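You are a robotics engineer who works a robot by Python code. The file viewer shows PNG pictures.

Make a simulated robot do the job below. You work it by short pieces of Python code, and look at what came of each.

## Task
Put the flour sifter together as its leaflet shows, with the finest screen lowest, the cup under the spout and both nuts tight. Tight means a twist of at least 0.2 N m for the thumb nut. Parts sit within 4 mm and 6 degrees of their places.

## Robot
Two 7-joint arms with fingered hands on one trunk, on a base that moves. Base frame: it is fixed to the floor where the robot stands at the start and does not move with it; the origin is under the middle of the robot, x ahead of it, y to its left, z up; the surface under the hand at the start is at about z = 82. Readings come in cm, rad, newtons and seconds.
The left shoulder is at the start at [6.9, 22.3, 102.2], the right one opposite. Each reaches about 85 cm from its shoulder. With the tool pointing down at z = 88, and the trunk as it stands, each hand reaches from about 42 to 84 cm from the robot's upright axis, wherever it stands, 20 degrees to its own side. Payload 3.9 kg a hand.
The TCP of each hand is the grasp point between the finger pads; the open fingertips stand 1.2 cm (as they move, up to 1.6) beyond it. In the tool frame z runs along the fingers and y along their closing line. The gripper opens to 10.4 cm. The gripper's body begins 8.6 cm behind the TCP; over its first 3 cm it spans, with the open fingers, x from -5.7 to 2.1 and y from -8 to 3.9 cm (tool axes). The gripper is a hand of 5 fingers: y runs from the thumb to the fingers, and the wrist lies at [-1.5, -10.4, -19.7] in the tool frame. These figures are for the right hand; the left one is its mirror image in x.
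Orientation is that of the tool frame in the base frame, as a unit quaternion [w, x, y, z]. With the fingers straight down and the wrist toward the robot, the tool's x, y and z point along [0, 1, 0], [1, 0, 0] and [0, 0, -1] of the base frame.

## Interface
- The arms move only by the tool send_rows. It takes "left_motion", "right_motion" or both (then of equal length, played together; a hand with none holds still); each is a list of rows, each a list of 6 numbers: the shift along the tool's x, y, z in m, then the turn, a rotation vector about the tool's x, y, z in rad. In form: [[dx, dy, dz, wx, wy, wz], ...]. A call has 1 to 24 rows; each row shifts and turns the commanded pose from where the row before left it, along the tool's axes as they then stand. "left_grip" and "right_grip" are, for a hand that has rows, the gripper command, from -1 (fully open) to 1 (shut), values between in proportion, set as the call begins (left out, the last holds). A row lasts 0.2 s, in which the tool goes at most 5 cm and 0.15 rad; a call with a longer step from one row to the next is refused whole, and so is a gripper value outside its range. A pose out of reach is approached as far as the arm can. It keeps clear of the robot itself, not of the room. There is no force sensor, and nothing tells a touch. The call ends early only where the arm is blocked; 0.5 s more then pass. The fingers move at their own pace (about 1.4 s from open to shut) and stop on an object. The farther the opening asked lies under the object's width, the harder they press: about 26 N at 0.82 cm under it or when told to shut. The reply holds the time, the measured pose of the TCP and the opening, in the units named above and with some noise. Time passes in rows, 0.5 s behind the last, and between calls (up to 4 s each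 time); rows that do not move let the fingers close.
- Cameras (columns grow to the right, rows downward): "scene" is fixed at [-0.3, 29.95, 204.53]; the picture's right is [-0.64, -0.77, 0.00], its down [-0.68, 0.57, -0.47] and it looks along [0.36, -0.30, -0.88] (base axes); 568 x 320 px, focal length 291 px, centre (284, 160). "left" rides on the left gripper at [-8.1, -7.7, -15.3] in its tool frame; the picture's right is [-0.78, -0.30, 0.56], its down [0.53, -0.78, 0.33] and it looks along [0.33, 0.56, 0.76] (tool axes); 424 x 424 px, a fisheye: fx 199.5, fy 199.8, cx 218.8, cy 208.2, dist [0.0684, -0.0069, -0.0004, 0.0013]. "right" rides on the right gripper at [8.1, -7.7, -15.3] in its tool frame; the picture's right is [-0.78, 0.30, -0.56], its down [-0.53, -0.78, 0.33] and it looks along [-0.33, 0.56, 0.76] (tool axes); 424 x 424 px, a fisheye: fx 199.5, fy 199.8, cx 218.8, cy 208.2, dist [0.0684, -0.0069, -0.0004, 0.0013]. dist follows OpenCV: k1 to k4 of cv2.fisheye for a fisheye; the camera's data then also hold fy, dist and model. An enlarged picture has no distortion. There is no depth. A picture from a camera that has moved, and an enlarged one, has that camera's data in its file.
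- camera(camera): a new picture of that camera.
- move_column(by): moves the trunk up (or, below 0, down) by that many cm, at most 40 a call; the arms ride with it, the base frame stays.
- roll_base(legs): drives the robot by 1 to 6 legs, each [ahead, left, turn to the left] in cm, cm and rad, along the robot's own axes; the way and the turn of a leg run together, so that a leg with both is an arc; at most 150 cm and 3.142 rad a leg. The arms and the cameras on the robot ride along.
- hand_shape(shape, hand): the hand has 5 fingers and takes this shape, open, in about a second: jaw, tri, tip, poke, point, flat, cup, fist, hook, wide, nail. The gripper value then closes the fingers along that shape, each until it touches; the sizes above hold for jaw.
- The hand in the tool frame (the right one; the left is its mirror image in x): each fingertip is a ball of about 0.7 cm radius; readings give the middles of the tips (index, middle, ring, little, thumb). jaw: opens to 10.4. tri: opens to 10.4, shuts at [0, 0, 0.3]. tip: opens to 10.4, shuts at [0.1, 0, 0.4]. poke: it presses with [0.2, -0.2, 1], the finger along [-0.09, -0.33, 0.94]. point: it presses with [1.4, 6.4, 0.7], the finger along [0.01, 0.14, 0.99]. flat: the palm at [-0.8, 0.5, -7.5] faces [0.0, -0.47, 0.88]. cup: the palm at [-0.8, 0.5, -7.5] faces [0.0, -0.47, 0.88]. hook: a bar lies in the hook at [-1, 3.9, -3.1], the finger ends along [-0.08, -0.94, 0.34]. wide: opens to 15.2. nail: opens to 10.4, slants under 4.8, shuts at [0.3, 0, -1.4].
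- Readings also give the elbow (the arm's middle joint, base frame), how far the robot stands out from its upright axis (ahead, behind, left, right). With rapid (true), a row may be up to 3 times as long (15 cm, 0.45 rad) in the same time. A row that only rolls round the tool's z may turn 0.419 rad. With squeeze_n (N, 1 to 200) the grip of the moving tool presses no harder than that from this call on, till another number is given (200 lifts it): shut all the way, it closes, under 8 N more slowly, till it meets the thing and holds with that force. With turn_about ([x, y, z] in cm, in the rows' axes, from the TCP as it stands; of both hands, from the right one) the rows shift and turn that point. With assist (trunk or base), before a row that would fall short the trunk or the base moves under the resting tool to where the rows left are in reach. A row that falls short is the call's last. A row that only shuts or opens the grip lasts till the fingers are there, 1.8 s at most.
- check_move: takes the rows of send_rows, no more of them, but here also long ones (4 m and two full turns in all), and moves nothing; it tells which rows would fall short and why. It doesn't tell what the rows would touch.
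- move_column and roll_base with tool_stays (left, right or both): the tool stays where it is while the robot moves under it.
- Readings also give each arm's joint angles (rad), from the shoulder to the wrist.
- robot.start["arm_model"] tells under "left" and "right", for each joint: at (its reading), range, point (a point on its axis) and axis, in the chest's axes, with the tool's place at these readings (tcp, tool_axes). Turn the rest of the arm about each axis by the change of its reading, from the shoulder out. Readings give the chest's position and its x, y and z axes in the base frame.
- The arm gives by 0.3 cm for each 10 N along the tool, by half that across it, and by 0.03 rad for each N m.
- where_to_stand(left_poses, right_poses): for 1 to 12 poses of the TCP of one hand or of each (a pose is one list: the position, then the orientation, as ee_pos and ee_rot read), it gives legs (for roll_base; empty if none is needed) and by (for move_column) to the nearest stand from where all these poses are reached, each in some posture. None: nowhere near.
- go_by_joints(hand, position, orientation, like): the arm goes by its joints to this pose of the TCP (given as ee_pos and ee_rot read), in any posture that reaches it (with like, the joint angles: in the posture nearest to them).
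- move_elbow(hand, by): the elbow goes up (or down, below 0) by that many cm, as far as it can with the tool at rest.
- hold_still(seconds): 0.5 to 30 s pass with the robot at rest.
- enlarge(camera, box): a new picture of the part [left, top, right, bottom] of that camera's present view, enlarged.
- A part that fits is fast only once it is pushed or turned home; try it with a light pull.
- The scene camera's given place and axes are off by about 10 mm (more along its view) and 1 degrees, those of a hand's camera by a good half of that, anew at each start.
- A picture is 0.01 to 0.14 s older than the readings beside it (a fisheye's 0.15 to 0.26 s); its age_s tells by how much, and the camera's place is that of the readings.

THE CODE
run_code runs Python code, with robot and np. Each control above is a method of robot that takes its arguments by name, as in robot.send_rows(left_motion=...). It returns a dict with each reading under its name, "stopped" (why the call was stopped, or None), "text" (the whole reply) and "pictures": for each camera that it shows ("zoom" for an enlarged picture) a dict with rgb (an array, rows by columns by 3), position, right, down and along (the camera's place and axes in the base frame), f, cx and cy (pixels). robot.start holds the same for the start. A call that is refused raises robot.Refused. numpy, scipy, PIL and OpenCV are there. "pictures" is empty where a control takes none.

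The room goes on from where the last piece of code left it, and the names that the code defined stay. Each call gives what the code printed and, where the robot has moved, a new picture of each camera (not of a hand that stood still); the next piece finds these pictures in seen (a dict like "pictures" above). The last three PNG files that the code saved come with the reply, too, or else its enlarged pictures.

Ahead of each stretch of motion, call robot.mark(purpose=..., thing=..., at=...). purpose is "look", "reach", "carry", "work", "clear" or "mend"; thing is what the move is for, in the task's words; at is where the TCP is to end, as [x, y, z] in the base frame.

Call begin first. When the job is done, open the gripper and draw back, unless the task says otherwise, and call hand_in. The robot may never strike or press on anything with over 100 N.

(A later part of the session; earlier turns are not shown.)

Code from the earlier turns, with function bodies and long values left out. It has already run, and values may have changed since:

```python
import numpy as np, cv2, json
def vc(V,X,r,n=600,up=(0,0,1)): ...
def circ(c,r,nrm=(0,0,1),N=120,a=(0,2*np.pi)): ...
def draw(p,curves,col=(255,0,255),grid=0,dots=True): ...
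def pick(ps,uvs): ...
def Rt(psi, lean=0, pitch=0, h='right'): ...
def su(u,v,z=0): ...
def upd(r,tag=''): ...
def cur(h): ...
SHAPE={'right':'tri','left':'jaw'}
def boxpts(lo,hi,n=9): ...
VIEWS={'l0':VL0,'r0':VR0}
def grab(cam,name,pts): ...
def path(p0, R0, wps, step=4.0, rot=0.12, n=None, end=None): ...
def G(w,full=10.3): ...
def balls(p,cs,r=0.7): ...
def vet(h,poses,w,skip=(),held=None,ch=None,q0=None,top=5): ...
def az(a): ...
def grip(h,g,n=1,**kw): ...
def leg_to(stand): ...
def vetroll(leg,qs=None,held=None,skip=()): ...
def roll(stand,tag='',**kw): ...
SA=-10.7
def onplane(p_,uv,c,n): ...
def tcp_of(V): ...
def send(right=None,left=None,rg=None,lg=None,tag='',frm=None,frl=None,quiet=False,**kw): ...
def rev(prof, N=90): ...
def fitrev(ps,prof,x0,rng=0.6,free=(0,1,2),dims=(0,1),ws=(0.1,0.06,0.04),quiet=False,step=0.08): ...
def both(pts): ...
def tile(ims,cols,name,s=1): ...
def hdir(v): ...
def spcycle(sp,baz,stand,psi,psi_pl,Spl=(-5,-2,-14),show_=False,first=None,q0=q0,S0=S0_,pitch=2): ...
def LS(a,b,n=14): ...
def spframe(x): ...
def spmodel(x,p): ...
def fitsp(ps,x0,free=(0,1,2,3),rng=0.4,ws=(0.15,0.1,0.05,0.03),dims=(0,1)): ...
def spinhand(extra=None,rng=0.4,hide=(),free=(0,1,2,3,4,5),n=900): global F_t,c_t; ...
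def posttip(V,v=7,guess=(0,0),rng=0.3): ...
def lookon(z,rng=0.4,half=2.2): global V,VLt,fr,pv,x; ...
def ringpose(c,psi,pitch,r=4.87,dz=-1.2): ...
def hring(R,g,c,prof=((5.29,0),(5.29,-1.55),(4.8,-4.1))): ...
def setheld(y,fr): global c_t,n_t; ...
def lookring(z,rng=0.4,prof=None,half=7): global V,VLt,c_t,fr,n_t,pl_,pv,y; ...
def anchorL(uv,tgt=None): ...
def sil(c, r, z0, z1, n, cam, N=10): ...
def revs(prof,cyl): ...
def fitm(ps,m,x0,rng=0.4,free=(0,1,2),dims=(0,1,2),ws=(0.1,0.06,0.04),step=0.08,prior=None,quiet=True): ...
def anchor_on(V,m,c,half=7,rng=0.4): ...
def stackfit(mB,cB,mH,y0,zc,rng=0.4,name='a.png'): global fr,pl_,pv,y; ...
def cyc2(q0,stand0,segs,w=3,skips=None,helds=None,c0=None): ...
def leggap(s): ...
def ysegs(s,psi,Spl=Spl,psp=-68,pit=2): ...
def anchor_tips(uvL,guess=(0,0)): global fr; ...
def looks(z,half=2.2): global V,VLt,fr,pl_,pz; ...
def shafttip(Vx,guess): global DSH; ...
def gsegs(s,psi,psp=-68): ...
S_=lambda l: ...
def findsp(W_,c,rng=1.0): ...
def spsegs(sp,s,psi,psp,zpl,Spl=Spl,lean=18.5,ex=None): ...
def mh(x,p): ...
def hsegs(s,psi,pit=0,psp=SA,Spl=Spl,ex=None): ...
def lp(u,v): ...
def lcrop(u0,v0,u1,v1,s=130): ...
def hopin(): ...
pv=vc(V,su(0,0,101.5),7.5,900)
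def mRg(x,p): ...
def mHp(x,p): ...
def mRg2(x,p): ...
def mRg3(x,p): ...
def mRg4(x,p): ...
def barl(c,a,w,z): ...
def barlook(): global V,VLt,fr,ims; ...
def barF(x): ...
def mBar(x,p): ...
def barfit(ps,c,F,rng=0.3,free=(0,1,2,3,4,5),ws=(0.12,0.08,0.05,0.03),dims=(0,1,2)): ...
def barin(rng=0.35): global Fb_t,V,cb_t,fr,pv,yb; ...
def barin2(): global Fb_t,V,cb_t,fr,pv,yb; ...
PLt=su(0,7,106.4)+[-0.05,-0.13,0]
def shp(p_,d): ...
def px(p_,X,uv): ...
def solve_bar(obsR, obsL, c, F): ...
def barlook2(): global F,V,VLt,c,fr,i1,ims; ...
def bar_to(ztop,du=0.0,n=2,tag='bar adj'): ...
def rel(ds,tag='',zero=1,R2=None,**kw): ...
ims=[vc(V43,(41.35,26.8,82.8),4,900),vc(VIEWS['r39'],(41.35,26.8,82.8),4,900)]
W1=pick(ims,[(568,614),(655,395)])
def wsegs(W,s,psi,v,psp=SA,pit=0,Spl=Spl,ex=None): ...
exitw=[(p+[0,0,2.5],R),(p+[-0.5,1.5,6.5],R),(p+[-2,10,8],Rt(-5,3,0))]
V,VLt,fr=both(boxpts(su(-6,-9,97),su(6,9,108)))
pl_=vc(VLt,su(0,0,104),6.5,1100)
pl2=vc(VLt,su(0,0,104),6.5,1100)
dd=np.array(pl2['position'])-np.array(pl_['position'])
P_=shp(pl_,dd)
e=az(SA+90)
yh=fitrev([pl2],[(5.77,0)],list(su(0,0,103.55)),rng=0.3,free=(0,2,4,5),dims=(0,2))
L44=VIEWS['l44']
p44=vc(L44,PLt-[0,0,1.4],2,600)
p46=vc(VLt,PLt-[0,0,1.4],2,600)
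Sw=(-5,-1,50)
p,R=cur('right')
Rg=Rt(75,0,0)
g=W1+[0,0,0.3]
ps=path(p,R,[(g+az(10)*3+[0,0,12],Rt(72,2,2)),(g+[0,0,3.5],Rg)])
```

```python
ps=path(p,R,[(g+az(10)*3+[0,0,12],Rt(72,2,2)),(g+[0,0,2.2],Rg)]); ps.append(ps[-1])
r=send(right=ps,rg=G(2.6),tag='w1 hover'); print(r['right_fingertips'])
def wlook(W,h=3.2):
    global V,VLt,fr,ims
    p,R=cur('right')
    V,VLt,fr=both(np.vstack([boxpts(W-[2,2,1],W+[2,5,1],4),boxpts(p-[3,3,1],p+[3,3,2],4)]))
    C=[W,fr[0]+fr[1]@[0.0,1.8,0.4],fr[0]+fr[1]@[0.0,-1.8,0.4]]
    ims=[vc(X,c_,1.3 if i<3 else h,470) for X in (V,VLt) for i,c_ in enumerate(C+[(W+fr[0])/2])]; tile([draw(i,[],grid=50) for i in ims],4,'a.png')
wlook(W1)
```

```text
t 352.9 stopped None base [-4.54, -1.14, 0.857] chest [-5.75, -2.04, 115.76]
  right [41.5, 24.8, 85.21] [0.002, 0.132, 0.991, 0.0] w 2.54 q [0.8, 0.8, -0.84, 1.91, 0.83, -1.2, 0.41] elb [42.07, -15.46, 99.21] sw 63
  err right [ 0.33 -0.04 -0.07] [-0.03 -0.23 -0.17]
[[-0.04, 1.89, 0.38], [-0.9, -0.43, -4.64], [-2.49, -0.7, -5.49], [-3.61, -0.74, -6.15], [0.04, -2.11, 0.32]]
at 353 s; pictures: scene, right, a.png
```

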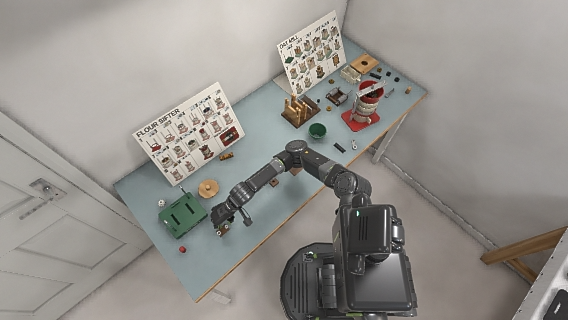

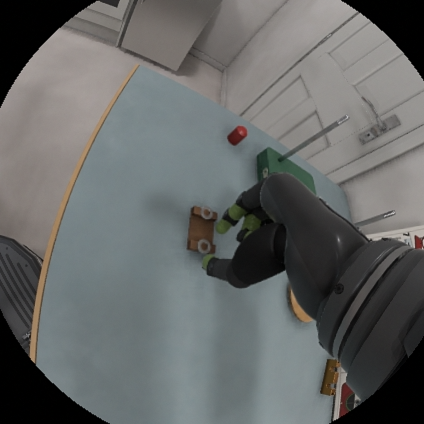

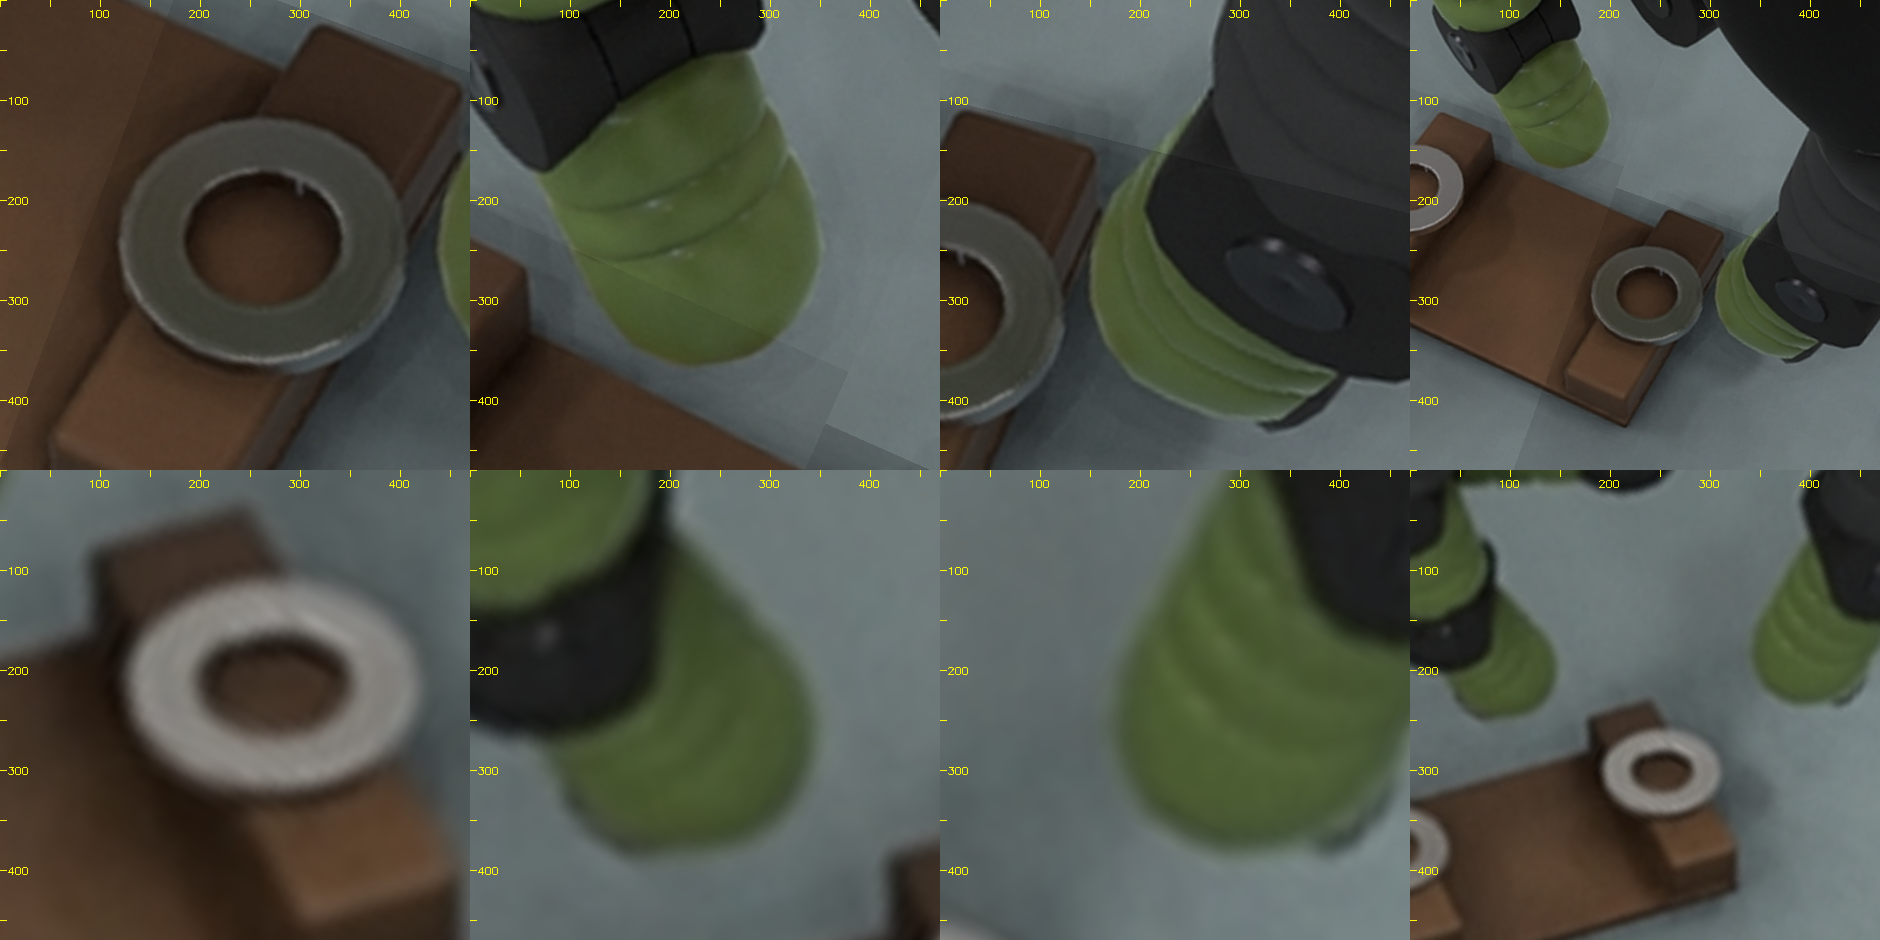

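```python
def wtri(uw,ui,ut):
    A=pick([ims[0],ims[4]],uw); Bi=pick([ims[1],ims[5]],ui); Bt=pick([ims[2],ims[6]],ut)
    for n_,X in (('washer',A),('ball i',Bi),('ball t',Bt)): print(n_,np.round((X-fr[0])@fr[1],2))
    d=A-(Bi+Bt)/2; print('washer - middle, tool',np.round(d@fr[1],2)); return A,Bi,Bt
A,Bi,Bt=wtri([(263,239),(272,214)],[(228,240),(218,255)],[(288,280),(312,245)])
yw=fitrev([ims[0]],[(0.78,0),(0.435,0)],A,rng=0.15,free=(0,1,2),dims=(0,1,2),ws=(0.05,0.03),step=0.03); print(np.round((yw[:3]-fr[0])@fr[1],2))
T=pick([ims[3],ims[7]],[(216,427),(324,416)]); print('base corner',np.round((T-fr[0])@fr[1],2))
Nt=pick([ims[2],ims[6]],[(325,428),(385,385)]); print('thumb nail',np.round((Nt-fr[0])@fr[1],2))
tile([draw(ims[0],[circ(yw[:3],0.78),circ(yw[:3],0.435)])]+[draw(ims[k],balls(ims[k],[B_],0.72)) for k,B_ in ((1,Bi),(2,Bt),(5,Bi),(6,Bt))],3,'a.png')
```

```text
[41.14 24.64 82.92] [0.01 0.01]
[42.04 26.57 84.71] [0.01 0.01]
[40.9  22.62 84.82] [0.02 0.02]
washer [ 0.35 -0.2   2.35]
ball i [-0.03  1.9   0.57]
ball t [ 0.04 -2.21  0.45]
washer - middle, tool [ 0.34 -0.04  1.84]
fit [41.055 24.596 83.109  0.     0.     0.   ] med 0.005 inl 1.0
[ 0.42 -0.27  2.17]
[39.63 24.1  81.92] [0.01 0.01]
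base corner [ 1.67 -1.12  3.35]
[40.64 22.28 83.85] [0.01 0.01]
thumb nail [ 0.21 -2.61  1.42]
at 353 s; pictures: a.png
```

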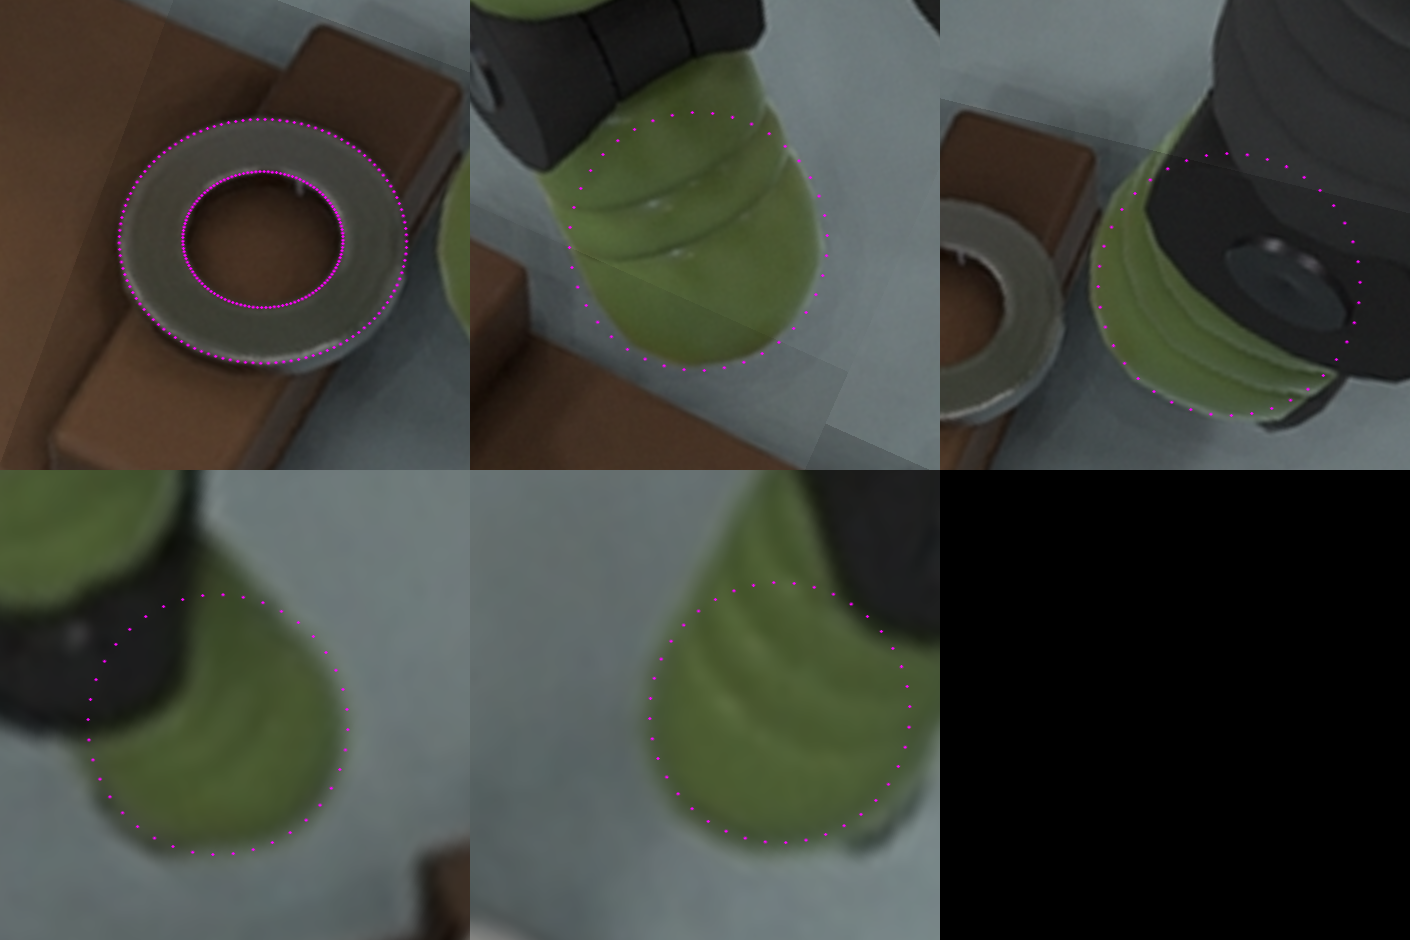

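```python
d=fr[1]@np.array([0.34,-0.04,0])
rel([d*0.7+[0,0,-0.5],d+[0,0,-1.2],d+[0,0,-1.65],d+[0,0,-1.82]],'w1 down')
wlook(A)
```

```text
t 354.4 stopped None base [-4.54, -1.14, 0.857] chest [-5.76, -2.04, 115.76]
  right [41.1, 24.86, 83.39] [0.002, 0.132, 0.991, 0.0] w 2.54 q [0.77, 0.79, -0.86, 1.9, 0.79, -1.17, 0.41] elb [41.47, -15.55, 98.27] sw 63
  err right [-0.06  0.01  0.  ] [0. 0. 0.]
[[-0.04, 1.89, 0.38], [-0.9, -0.43, -4.64], [-2.49, -0.7, -5.49], [-3.61, -0.74, -6.15], [0.04, -2.11, 0.32]]
at 354 s; pictures: scene, right, a.png
```

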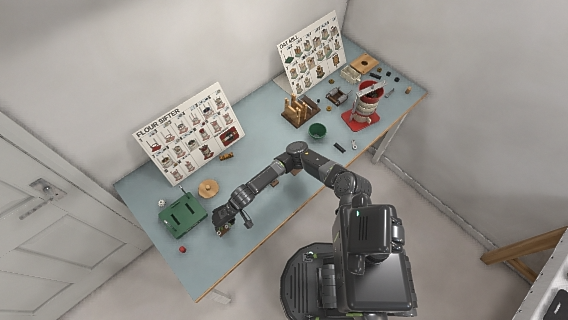

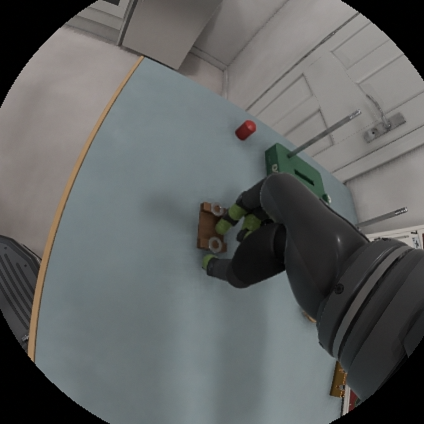

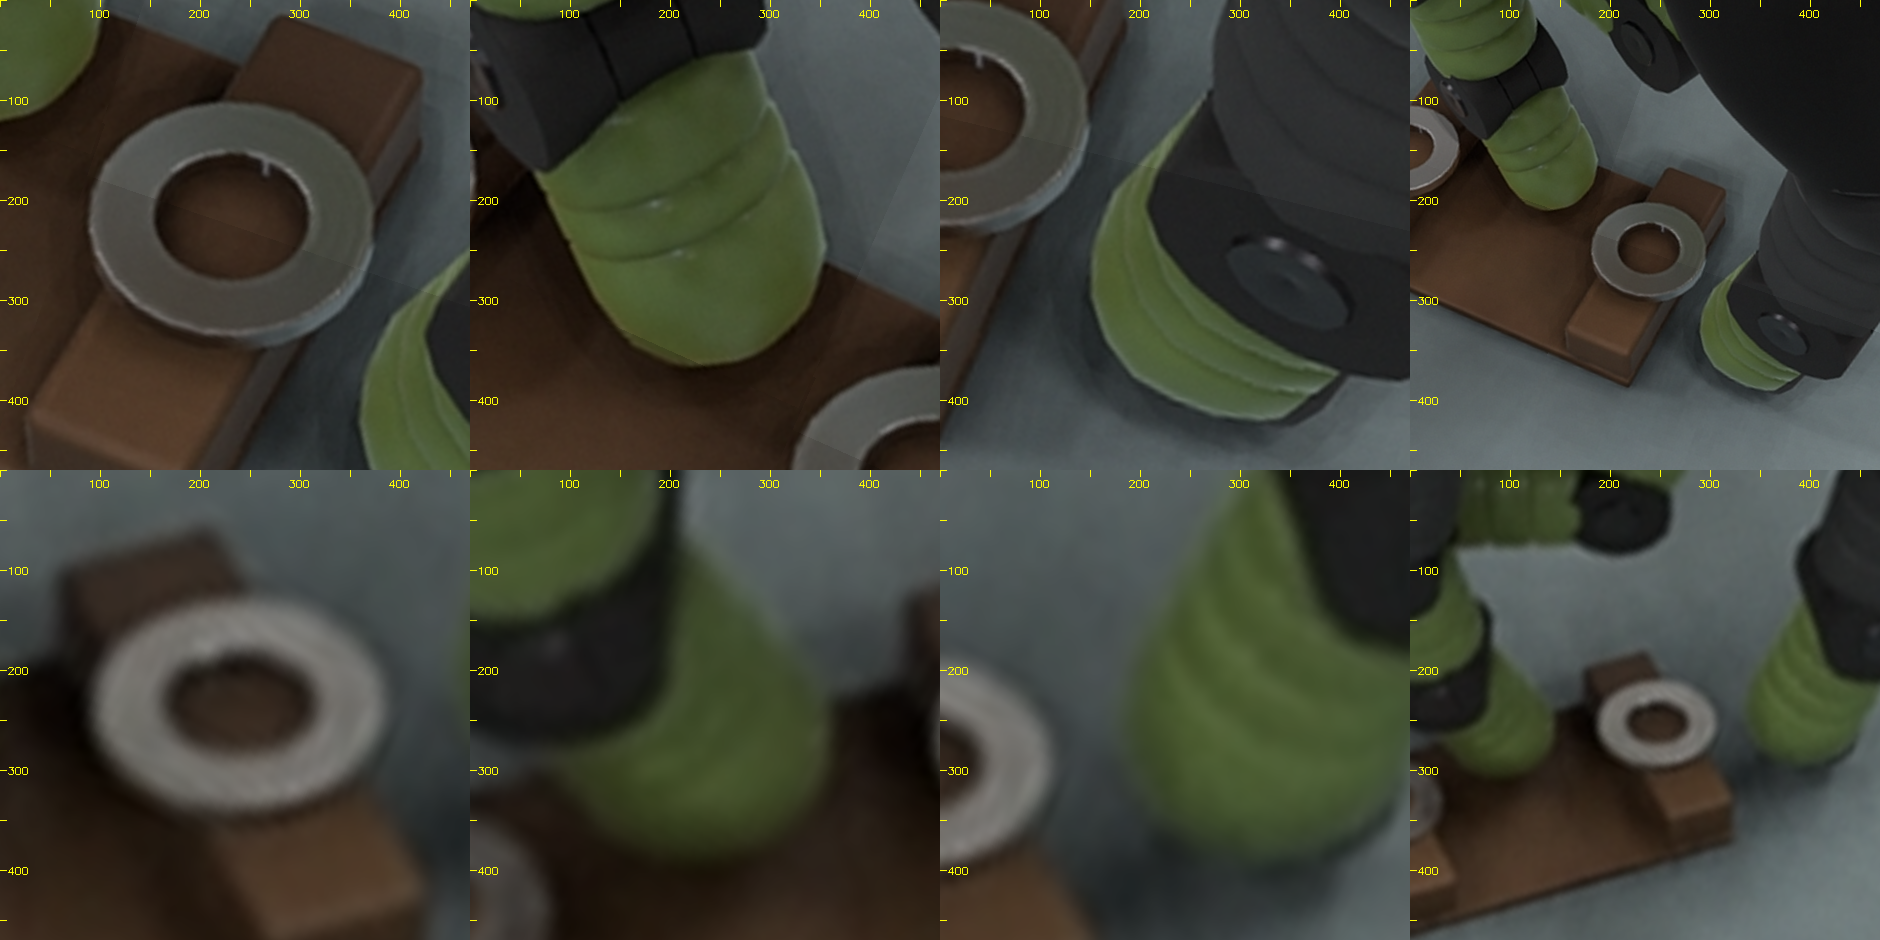

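```python
A,Bi,Bt=wtri([(233,217),(239,236)],[(228,240),(232,262)],[(288,280),(322,257)])
WP=[(0.787,0),(0.44,0)]
def win(c_guess=None,show=True):
    global V,fr,cw_t,nw_t,pv,yw
    p,R=cur('right'); c=p+R@cw_t
    V=grab('right','tmp',boxpts(c-[2.5,2.5,1],c+[2.5,2.5,1],3)); fr=tcp_of(V); c=fr[0]+fr[1]@cw_t; nn=fr[1]@nw_t
    pv=vc(V,c,1.6,600); yw=fitrev([pv],WP,list(c)+[0,nn[0]/nn[2],nn[1]/nn[2]],rng=0.3,free=(0,1,2,4,5),dims=(0,1),ws=(0.08,0.05,0.03),step=0.04)
    nn=np.array([yw[4],yw[5],1]); nn/=np.linalg.norm(nn); cw_t,nw_t=(yw[:3]-fr[0])@fr[1],fr[1].T@nn; print('washer in tool',np.round(cw_t,2),np.round(nw_t,3))
    return draw(pv,[a for a,b in rev(WP,40)(yw,pv)])
cw_t=(A-fr[0])@fr[1]; nw_t=np.array([0,0,-1.]); i0=win()
d=(A-(Bi+Bt)/2)@fr[1]
if abs(d[0])<0.12 and abs(d[1])<0.15:
    r=grip('right',1,squeeze_n=5); i1=win(); VLt=grab('left','tmpl',boxpts(A-[3,3,1],A+[3,3,2],3)); tile([i0,i1,vc(VLt,A,2.5,600)],3,'a.png')
```

```text
[41.14 24.66 82.99] [0.06 0.06]
[41.74 26.66 83.03] [0.04 0.04]
[40.64 22.74 83.06] [0.07 0.07]
washer [ 0.09 -0.26  0.56]
ball i [0.03 1.84 0.53]
ball t [ 0.07 -2.23  0.48]
washer - middle, tool [ 0.04 -0.06  0.06]
fit [ 4.1191e+01  2.4701e+01  8.2994e+01  0.0000e+00  2.0000e-03 -5.0000e-03] med 0.006 inl 1.0
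washer in tool [ 0.05 -0.2   0.56] [-0.007 -0.001 -1.   ]
grip t 355.5 None w 1.16 [[0.21, 1.3, 0.33], [-0.86, -0.32, -4.79], [-2.5, -0.73, -5.8], [-3.6, -0.8, -6.41], [0.06, -1.27, 0.31]]
fit [ 4.1422e+01  2.4875e+01  8.2747e+01  0.0000e+00 -2.4000e-02  1.0000e-02] med 0.006 inl 0.98
washer in tool [-0.14  0.02  0.82] [ 0.021  0.007 -1.   ]
at 356 s; pictures: scene, right, a.png
```

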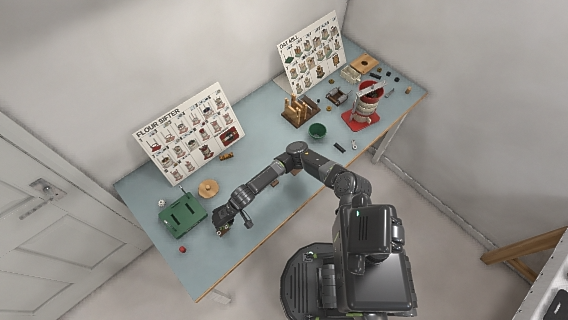

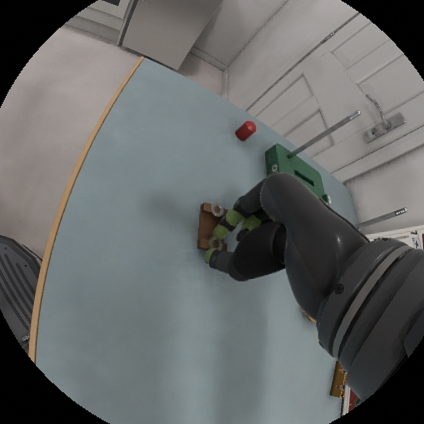

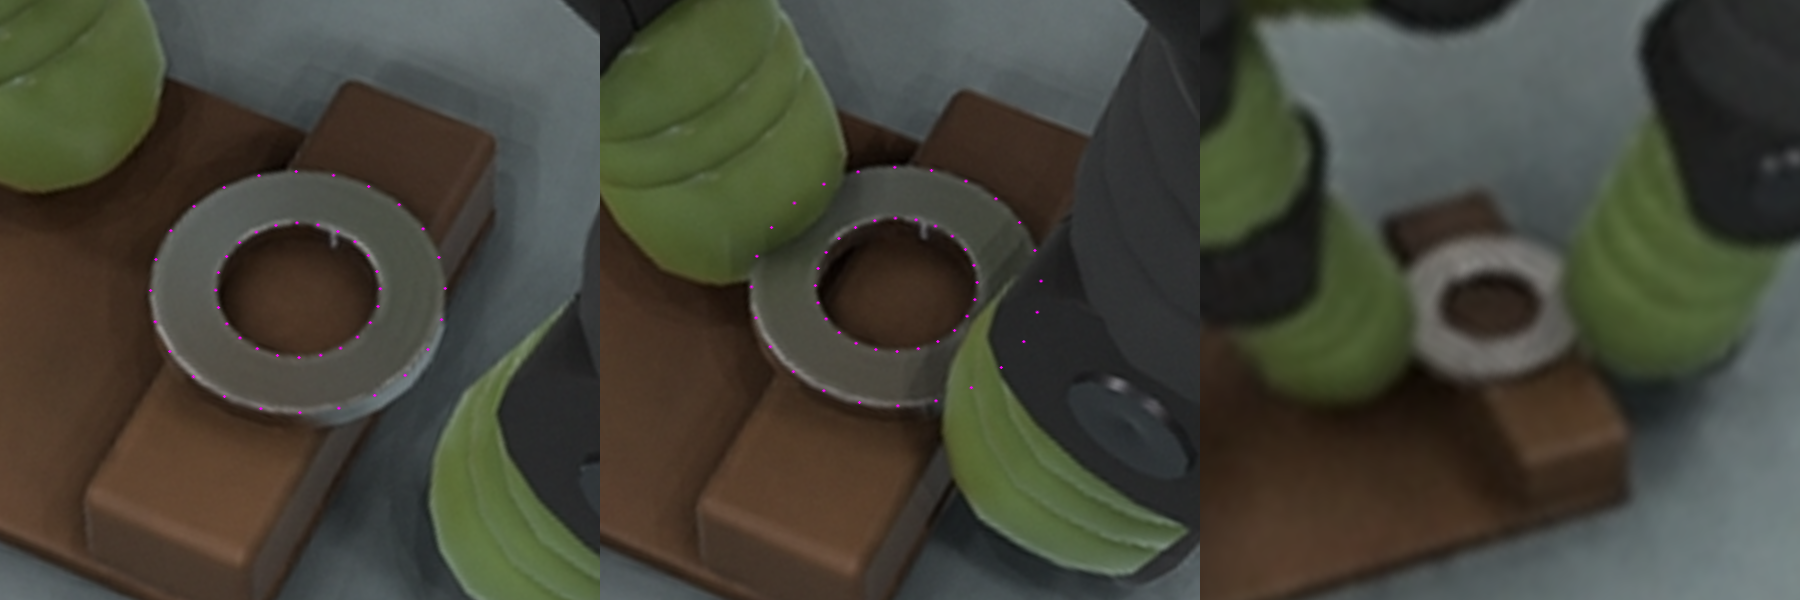

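```python
robot.mark(purpose='carry',thing='washer',at=[43.1,-69.5,105.9])
rel([[0,0,0.3],[0,0,0.9],[0,0,1.6]],'w1 lift')
def win(zfix=0.56):
    global V,fr,cw_t,nw_t,pv,yw
    p,R=cur('right'); c=p+R@cw_t
    V=grab('right','tmp',boxpts(c-[2.5,2.5,1],c+[2.5,2.5,1],3)); fr=tcp_of(V); c=fr[0]+fr[1]@cw_t; nn=fr[1]@nw_t
    pv=vc(V,c,1.6,600); yw=fitrev([pv],WP,list(c)+[0,nn[0]/nn[2],nn[1]/nn[2]],rng=0.3,free=(0,1,4,5),dims=(0,1),ws=(0.08,0.05,0.03),step=0.04)
    nn=np.array([yw[4],yw[5],1]); nn/=np.linalg.norm(nn); cw_t,nw_t=(yw[:3]-fr[0])@fr[1],fr[1].T@nn; print('washer in tool',np.round(cw_t,2),np.round(nw_t,3))
    return draw(pv,[a for a,b in rev(WP,40)(yw,pv)])
cw_t=np.array([0,-0.1,0.56]); nw_t=np.array([0,0,-1.]); i1=win(); c=fr[0]+fr[1]@cw_t
VLt=grab('left','tmpl',boxpts(c-[3,3,2],c+[3,3,2],3)); tile([i1,vc(VLt,c,2.5,600)],2,'a.png')
```

```text
t 356.9 stopped None base [-4.54, -1.14, 0.857] chest [-5.76, -2.04, 115.76]
  right [40.83, 24.86, 84.97] [0.002, 0.132, 0.991, 0.0] w 0.01 q [0.8, 0.8, -0.84, 1.92, 0.81, -1.2, 0.42] elb [42.09, -15.28, 98.53] sw 63
  err right [-0.25 -0.01 -0.05] [0. 0. 0.]
[[0.05, 0.76, 0.43], [-0.79, -0.3, -4.68], [-2.53, -0.74, -5.49], [-3.64, -0.74, -6.22], [-0.06, -0.69, 0.28]]
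fit [ 4.1157e+01  2.4499e+01  8.4521e+01  0.0000e+00 -1.2100e-01  8.3000e-02] med 0.007 inl 0.89
washer in tool [-0.12 -0.28  0.56] [ 0.133  0.051 -0.99 ]
at 357 s; pictures: scene, right, a.png
```

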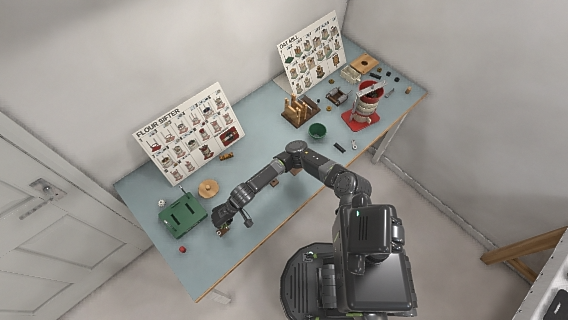

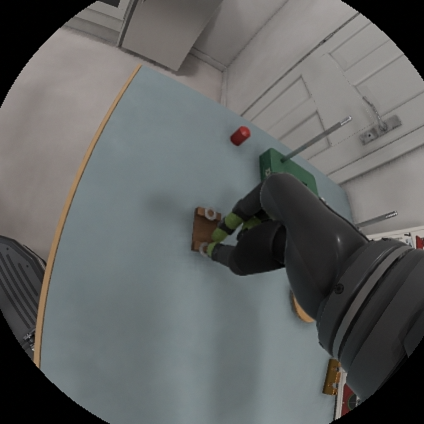

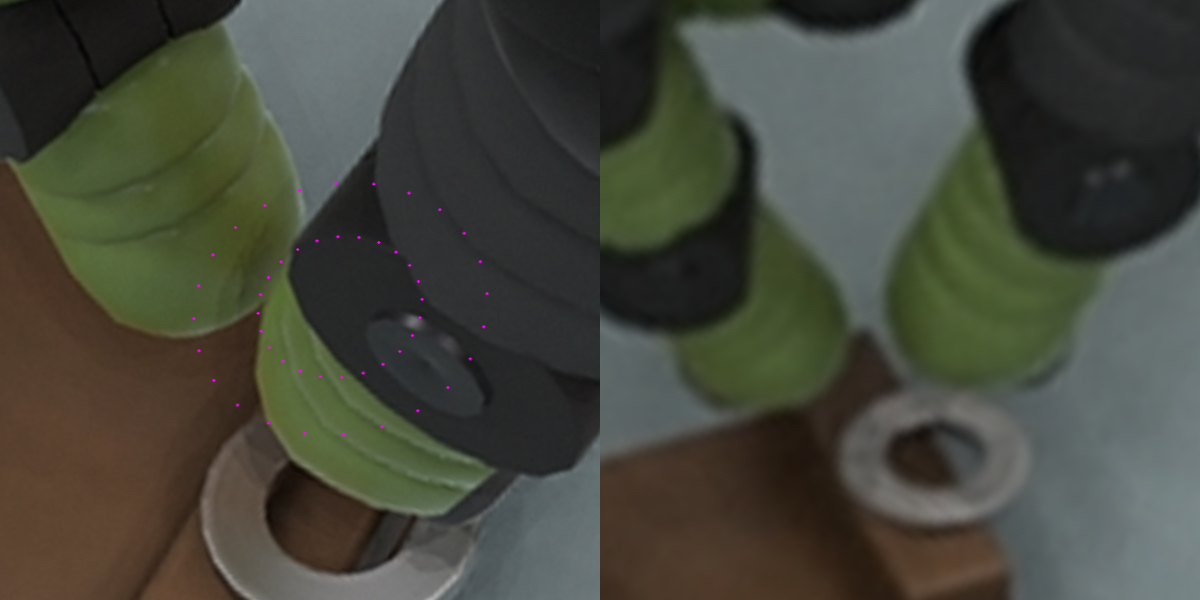

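```python
robot.mark(purpose='mend',thing='washer',at=[41.1,24.6,83.3])
r=upd(robot.hold_still(seconds=0.5),'hold')
V,VLt,fr=both(boxpts(W1-[4,4,1],W1+[4,5,2],5)); VS=grab('scene','tmps',boxpts(W1-[4,4,1],W1+[4,5,2],3))
ims=[vc(V,W1,3,800),vc(VLt,W1,3,800)]; tile([draw(i,[],grid=50) for i in ims],2,'a.png')
```

```text
at 357 s; pictures: scene, a.png
```

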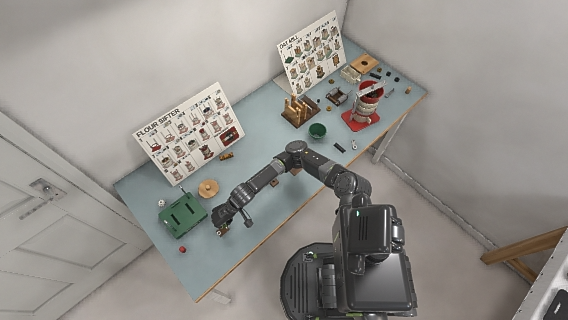

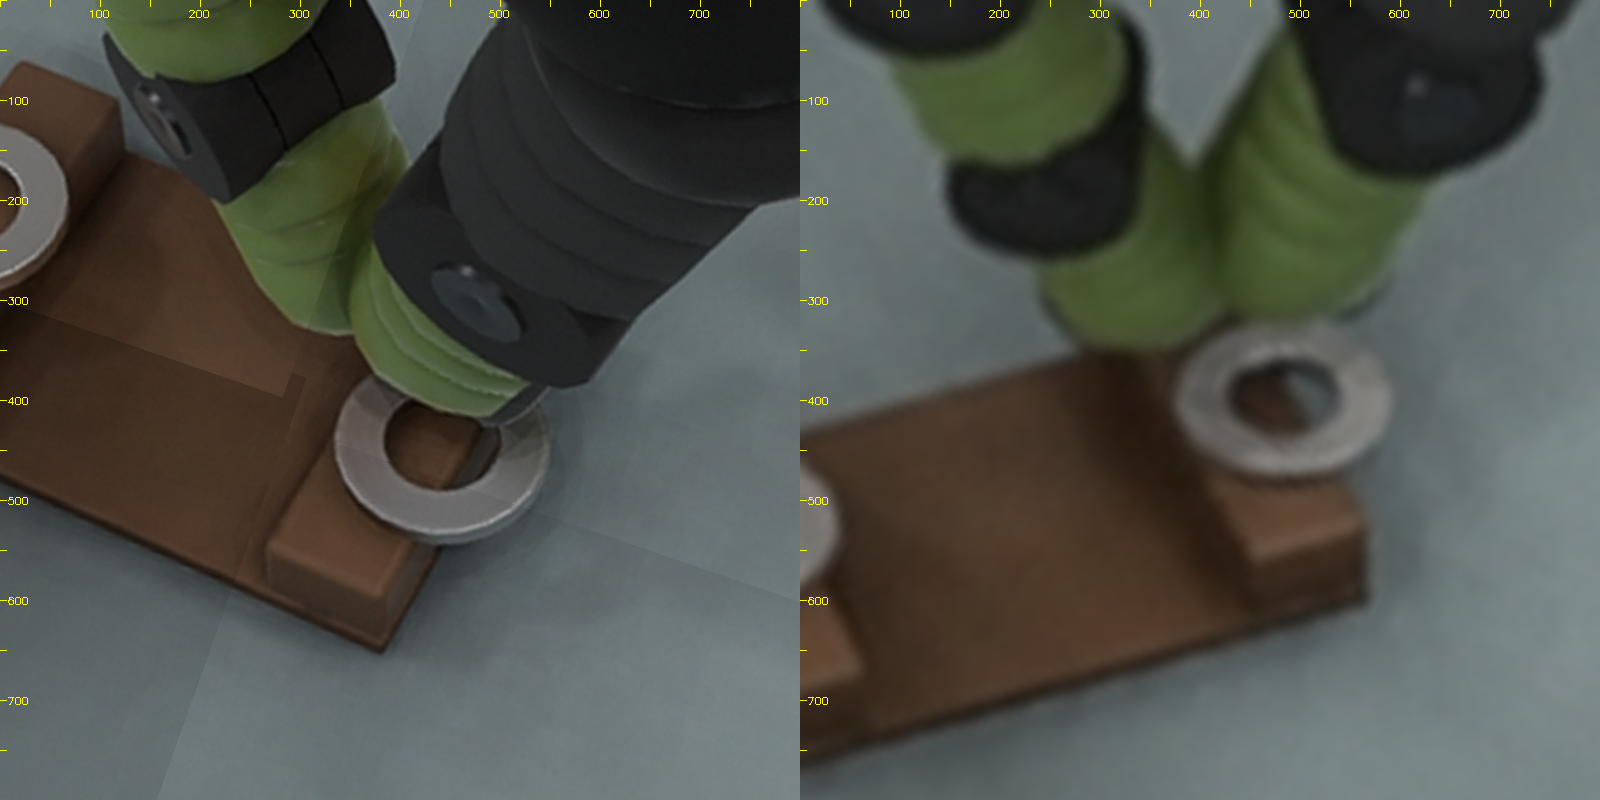

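```python
Wn=pick(ims,[(443,440),(484,397)]); print(Wn)
r=upd(robot.hand_shape(shape='nail',hand='right'),'nail'); SHAPE['right']='nail'
p,R=cur('right'); Rg=Rt(80,0,6)
ps=path(p,R,[(np.array([41.1,24.75,83.9]),Rg)],n=5); ps=[(p,R)]+ps+ps[-1:]
r=send(right=ps,rg=G(2.7),tag='w1 nail hover',squeeze_n=5); print(r['right_fingertips'])
def wlook(W,h=4,zb=-1.0,yb=2.0):
    global V,VLt,fr,ims
    p,R=cur('right')
    V,VLt,fr=both(np.vstack([boxpts(W-[2,2,1],W+[2,5,1],4),boxpts(p-[3,5,1],p+[3,5,3],4)]))
    C=[W,fr[0]+fr[1]@[0.0,yb,zb],fr[0]+fr[1]@[0.0,-yb,zb]]
    ims=[vc(X,c_,1.3 if i<3 else h,470) for X in (V,VLt) for i,c_ in enumerate(C+[(W+fr[0])/2+fr[1]@[0,1,0]])]; tile([draw(i,[],grid=50) for i in ims],4,'a.png')
wlook(Wn)
```

```text
[40.88 24.31 82.96] [0.04 0.04]
[40.87934799 24.30734664 82.95792869]
t 361.4 stopped None base [-4.54, -1.14, 0.857] chest [-5.76, -2.06, 115.76]
  right [41.26, 24.69, 83.88] [0.005, 0.084, 0.995, 0.05] w 2.78 q [0.72, 0.85, -0.83, 1.92, 0.84, -1.01, 0.31] elb [41.57, -18.04, 98.88] sw 65
  err right [ 0.16 -0.06 -0.02] [-0.25 -0.05  0.34]
[[0.2, 2.16, -1.34], [-0.89, -0.32, -4.67], [-2.45, -0.64, -5.48], [-3.67, -0.81, -6.11], [0.21, -2.11, -1.49]]
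at 361 s; pictures: scene, right, a.png
```

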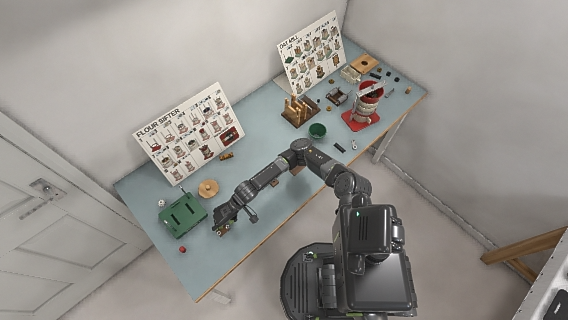

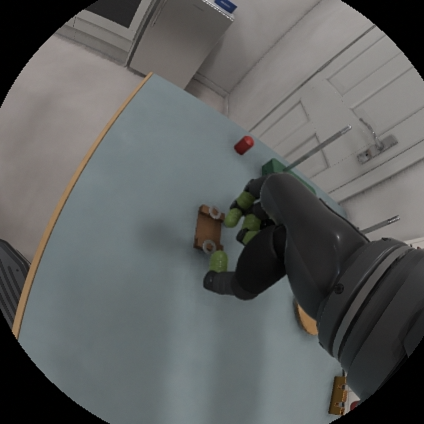

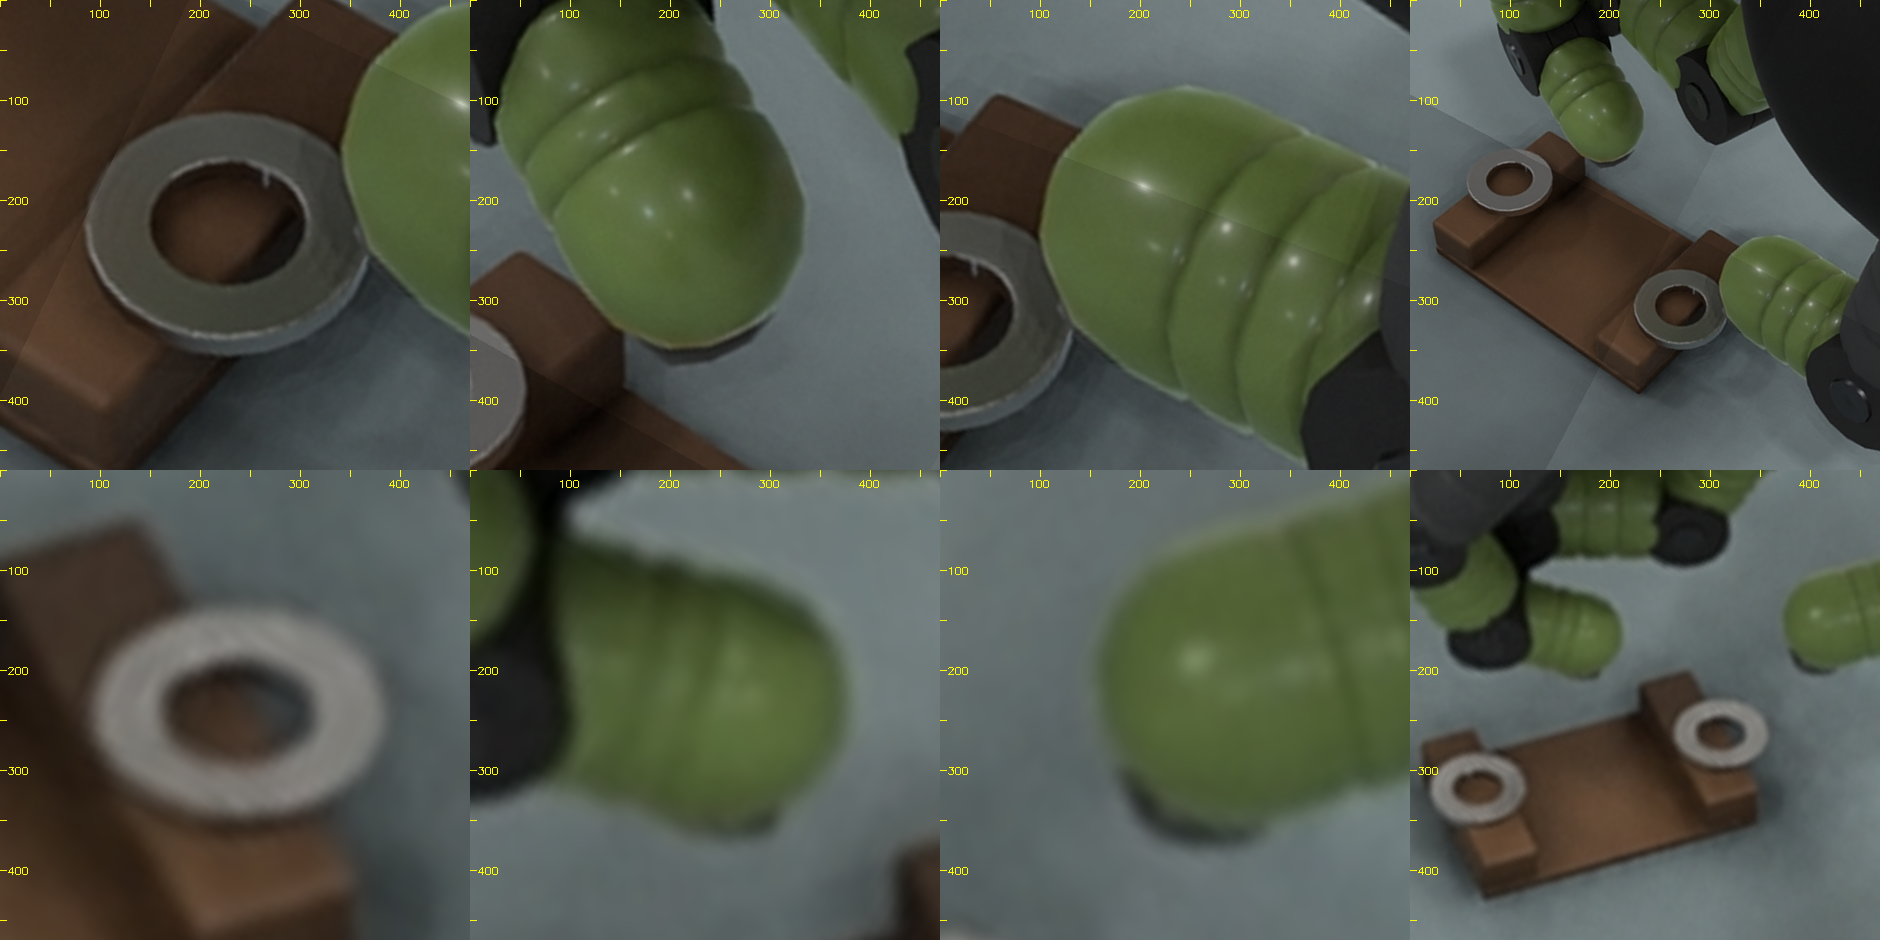

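```python
A,Bi,Bt=wtri([(228,222),(238,238)],[(210,222),(255,228)],[(243,228),(298,212)])
Ni=pick([ims[1],ims[5]],[(207,364),(285,362)]); print('index nail corner - ball',np.round(Ni-Bi,2),np.round((Ni-Bi)@fr[1],2))
W2n=pick([ims[3],ims[7]],[(100,179),(67,318)])
D=fr[0]+fr[1]@[0.3,3.9,-1.7]; j=[vc(V,D,2,700),vc(VLt,D,2,700)]; tile([draw(i,[],grid=50) for i in j],2,'a.png')
```

```text
[40.83 24.33 83.03] [0.04 0.04]
[41.39 26.6  85.49] [0.01 0.01]
[40.67 22.49 85.24] [0.06 0.06]
washer [ 0.4  -0.62  0.93]
ball i [ 0.22  1.95 -1.28]
ball t [ 0.24 -2.23 -1.44]
washer - middle, tool [ 0.17 -0.48  2.29]
[41.24 26.48 84.58] [0.02 0.02]
index nail corner - ball [-0.15 -0.12 -0.91] [ 0.13 -0.24  0.89]
[40.96 28.65 82.93] [0.04 0.04]
at 361 s; pictures: a.png
```

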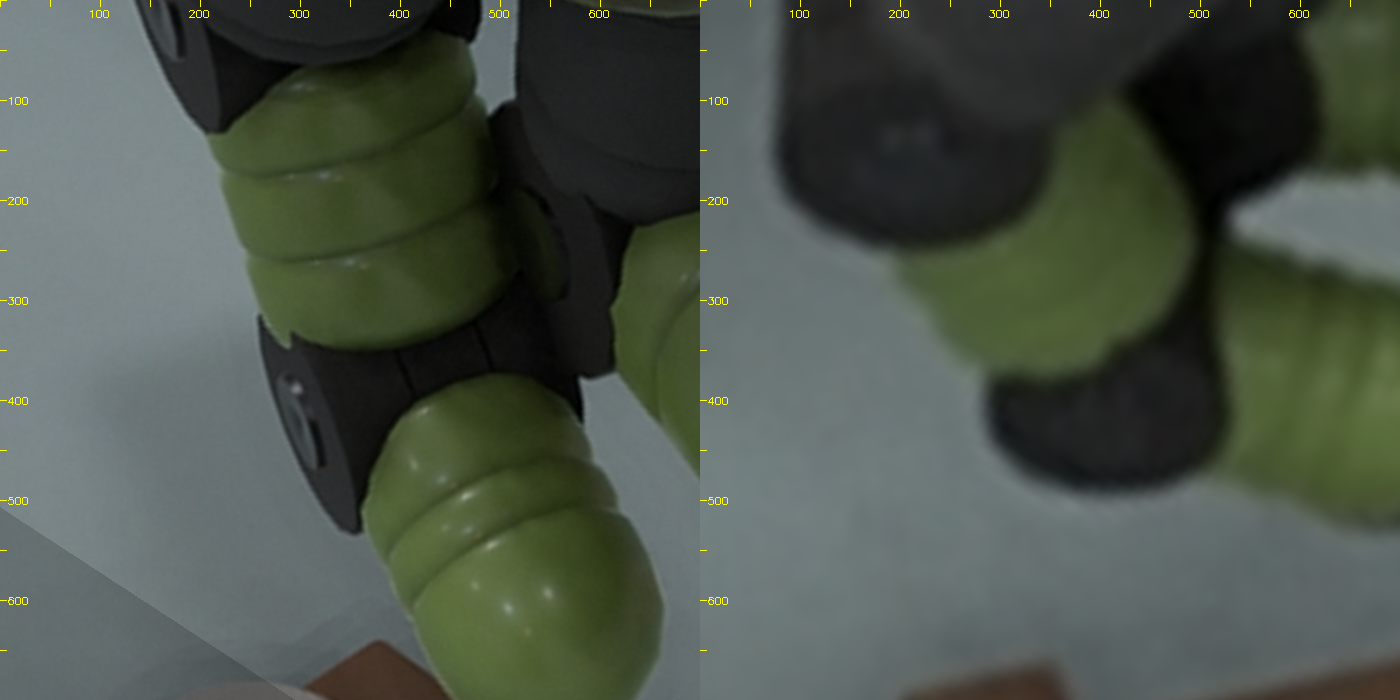

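```python
pick(j,[(303,422),(405,405)])
d=np.array([-0.12,0.05,0])
rel([d*0.7+[0,0,-0.5],d+[0,0,-1.2],d+[0,0,-1.7],d+[0,0,-1.87]],'w1 down')
wlook(A,3)
```

```text
[41.14 28.28 86.03] [0.04 0.04]
t 362.4 stopped None base [-4.54, -1.14, 0.857] chest [-5.76, -2.06, 115.76]
  right [41.09, 24.75, 81.88] [0.004, 0.085, 0.995, 0.05] w 2.78 q [0.69, 0.84, -0.84, 1.89, 0.81, -0.97, 0.3] elb [40.82, -17.77, 97.83] sw 65
  err right [-0.05  0.01 -0.13] [ 0.01  0.12 -0.11]
[[0.2, 2.16, -1.34], [-0.89, -0.32, -4.67], [-2.45, -0.64, -5.48], [-3.67, -0.81, -6.11], [0.21, -2.11, -1.49]]
at 362 s; pictures: scene, right, a.png
```

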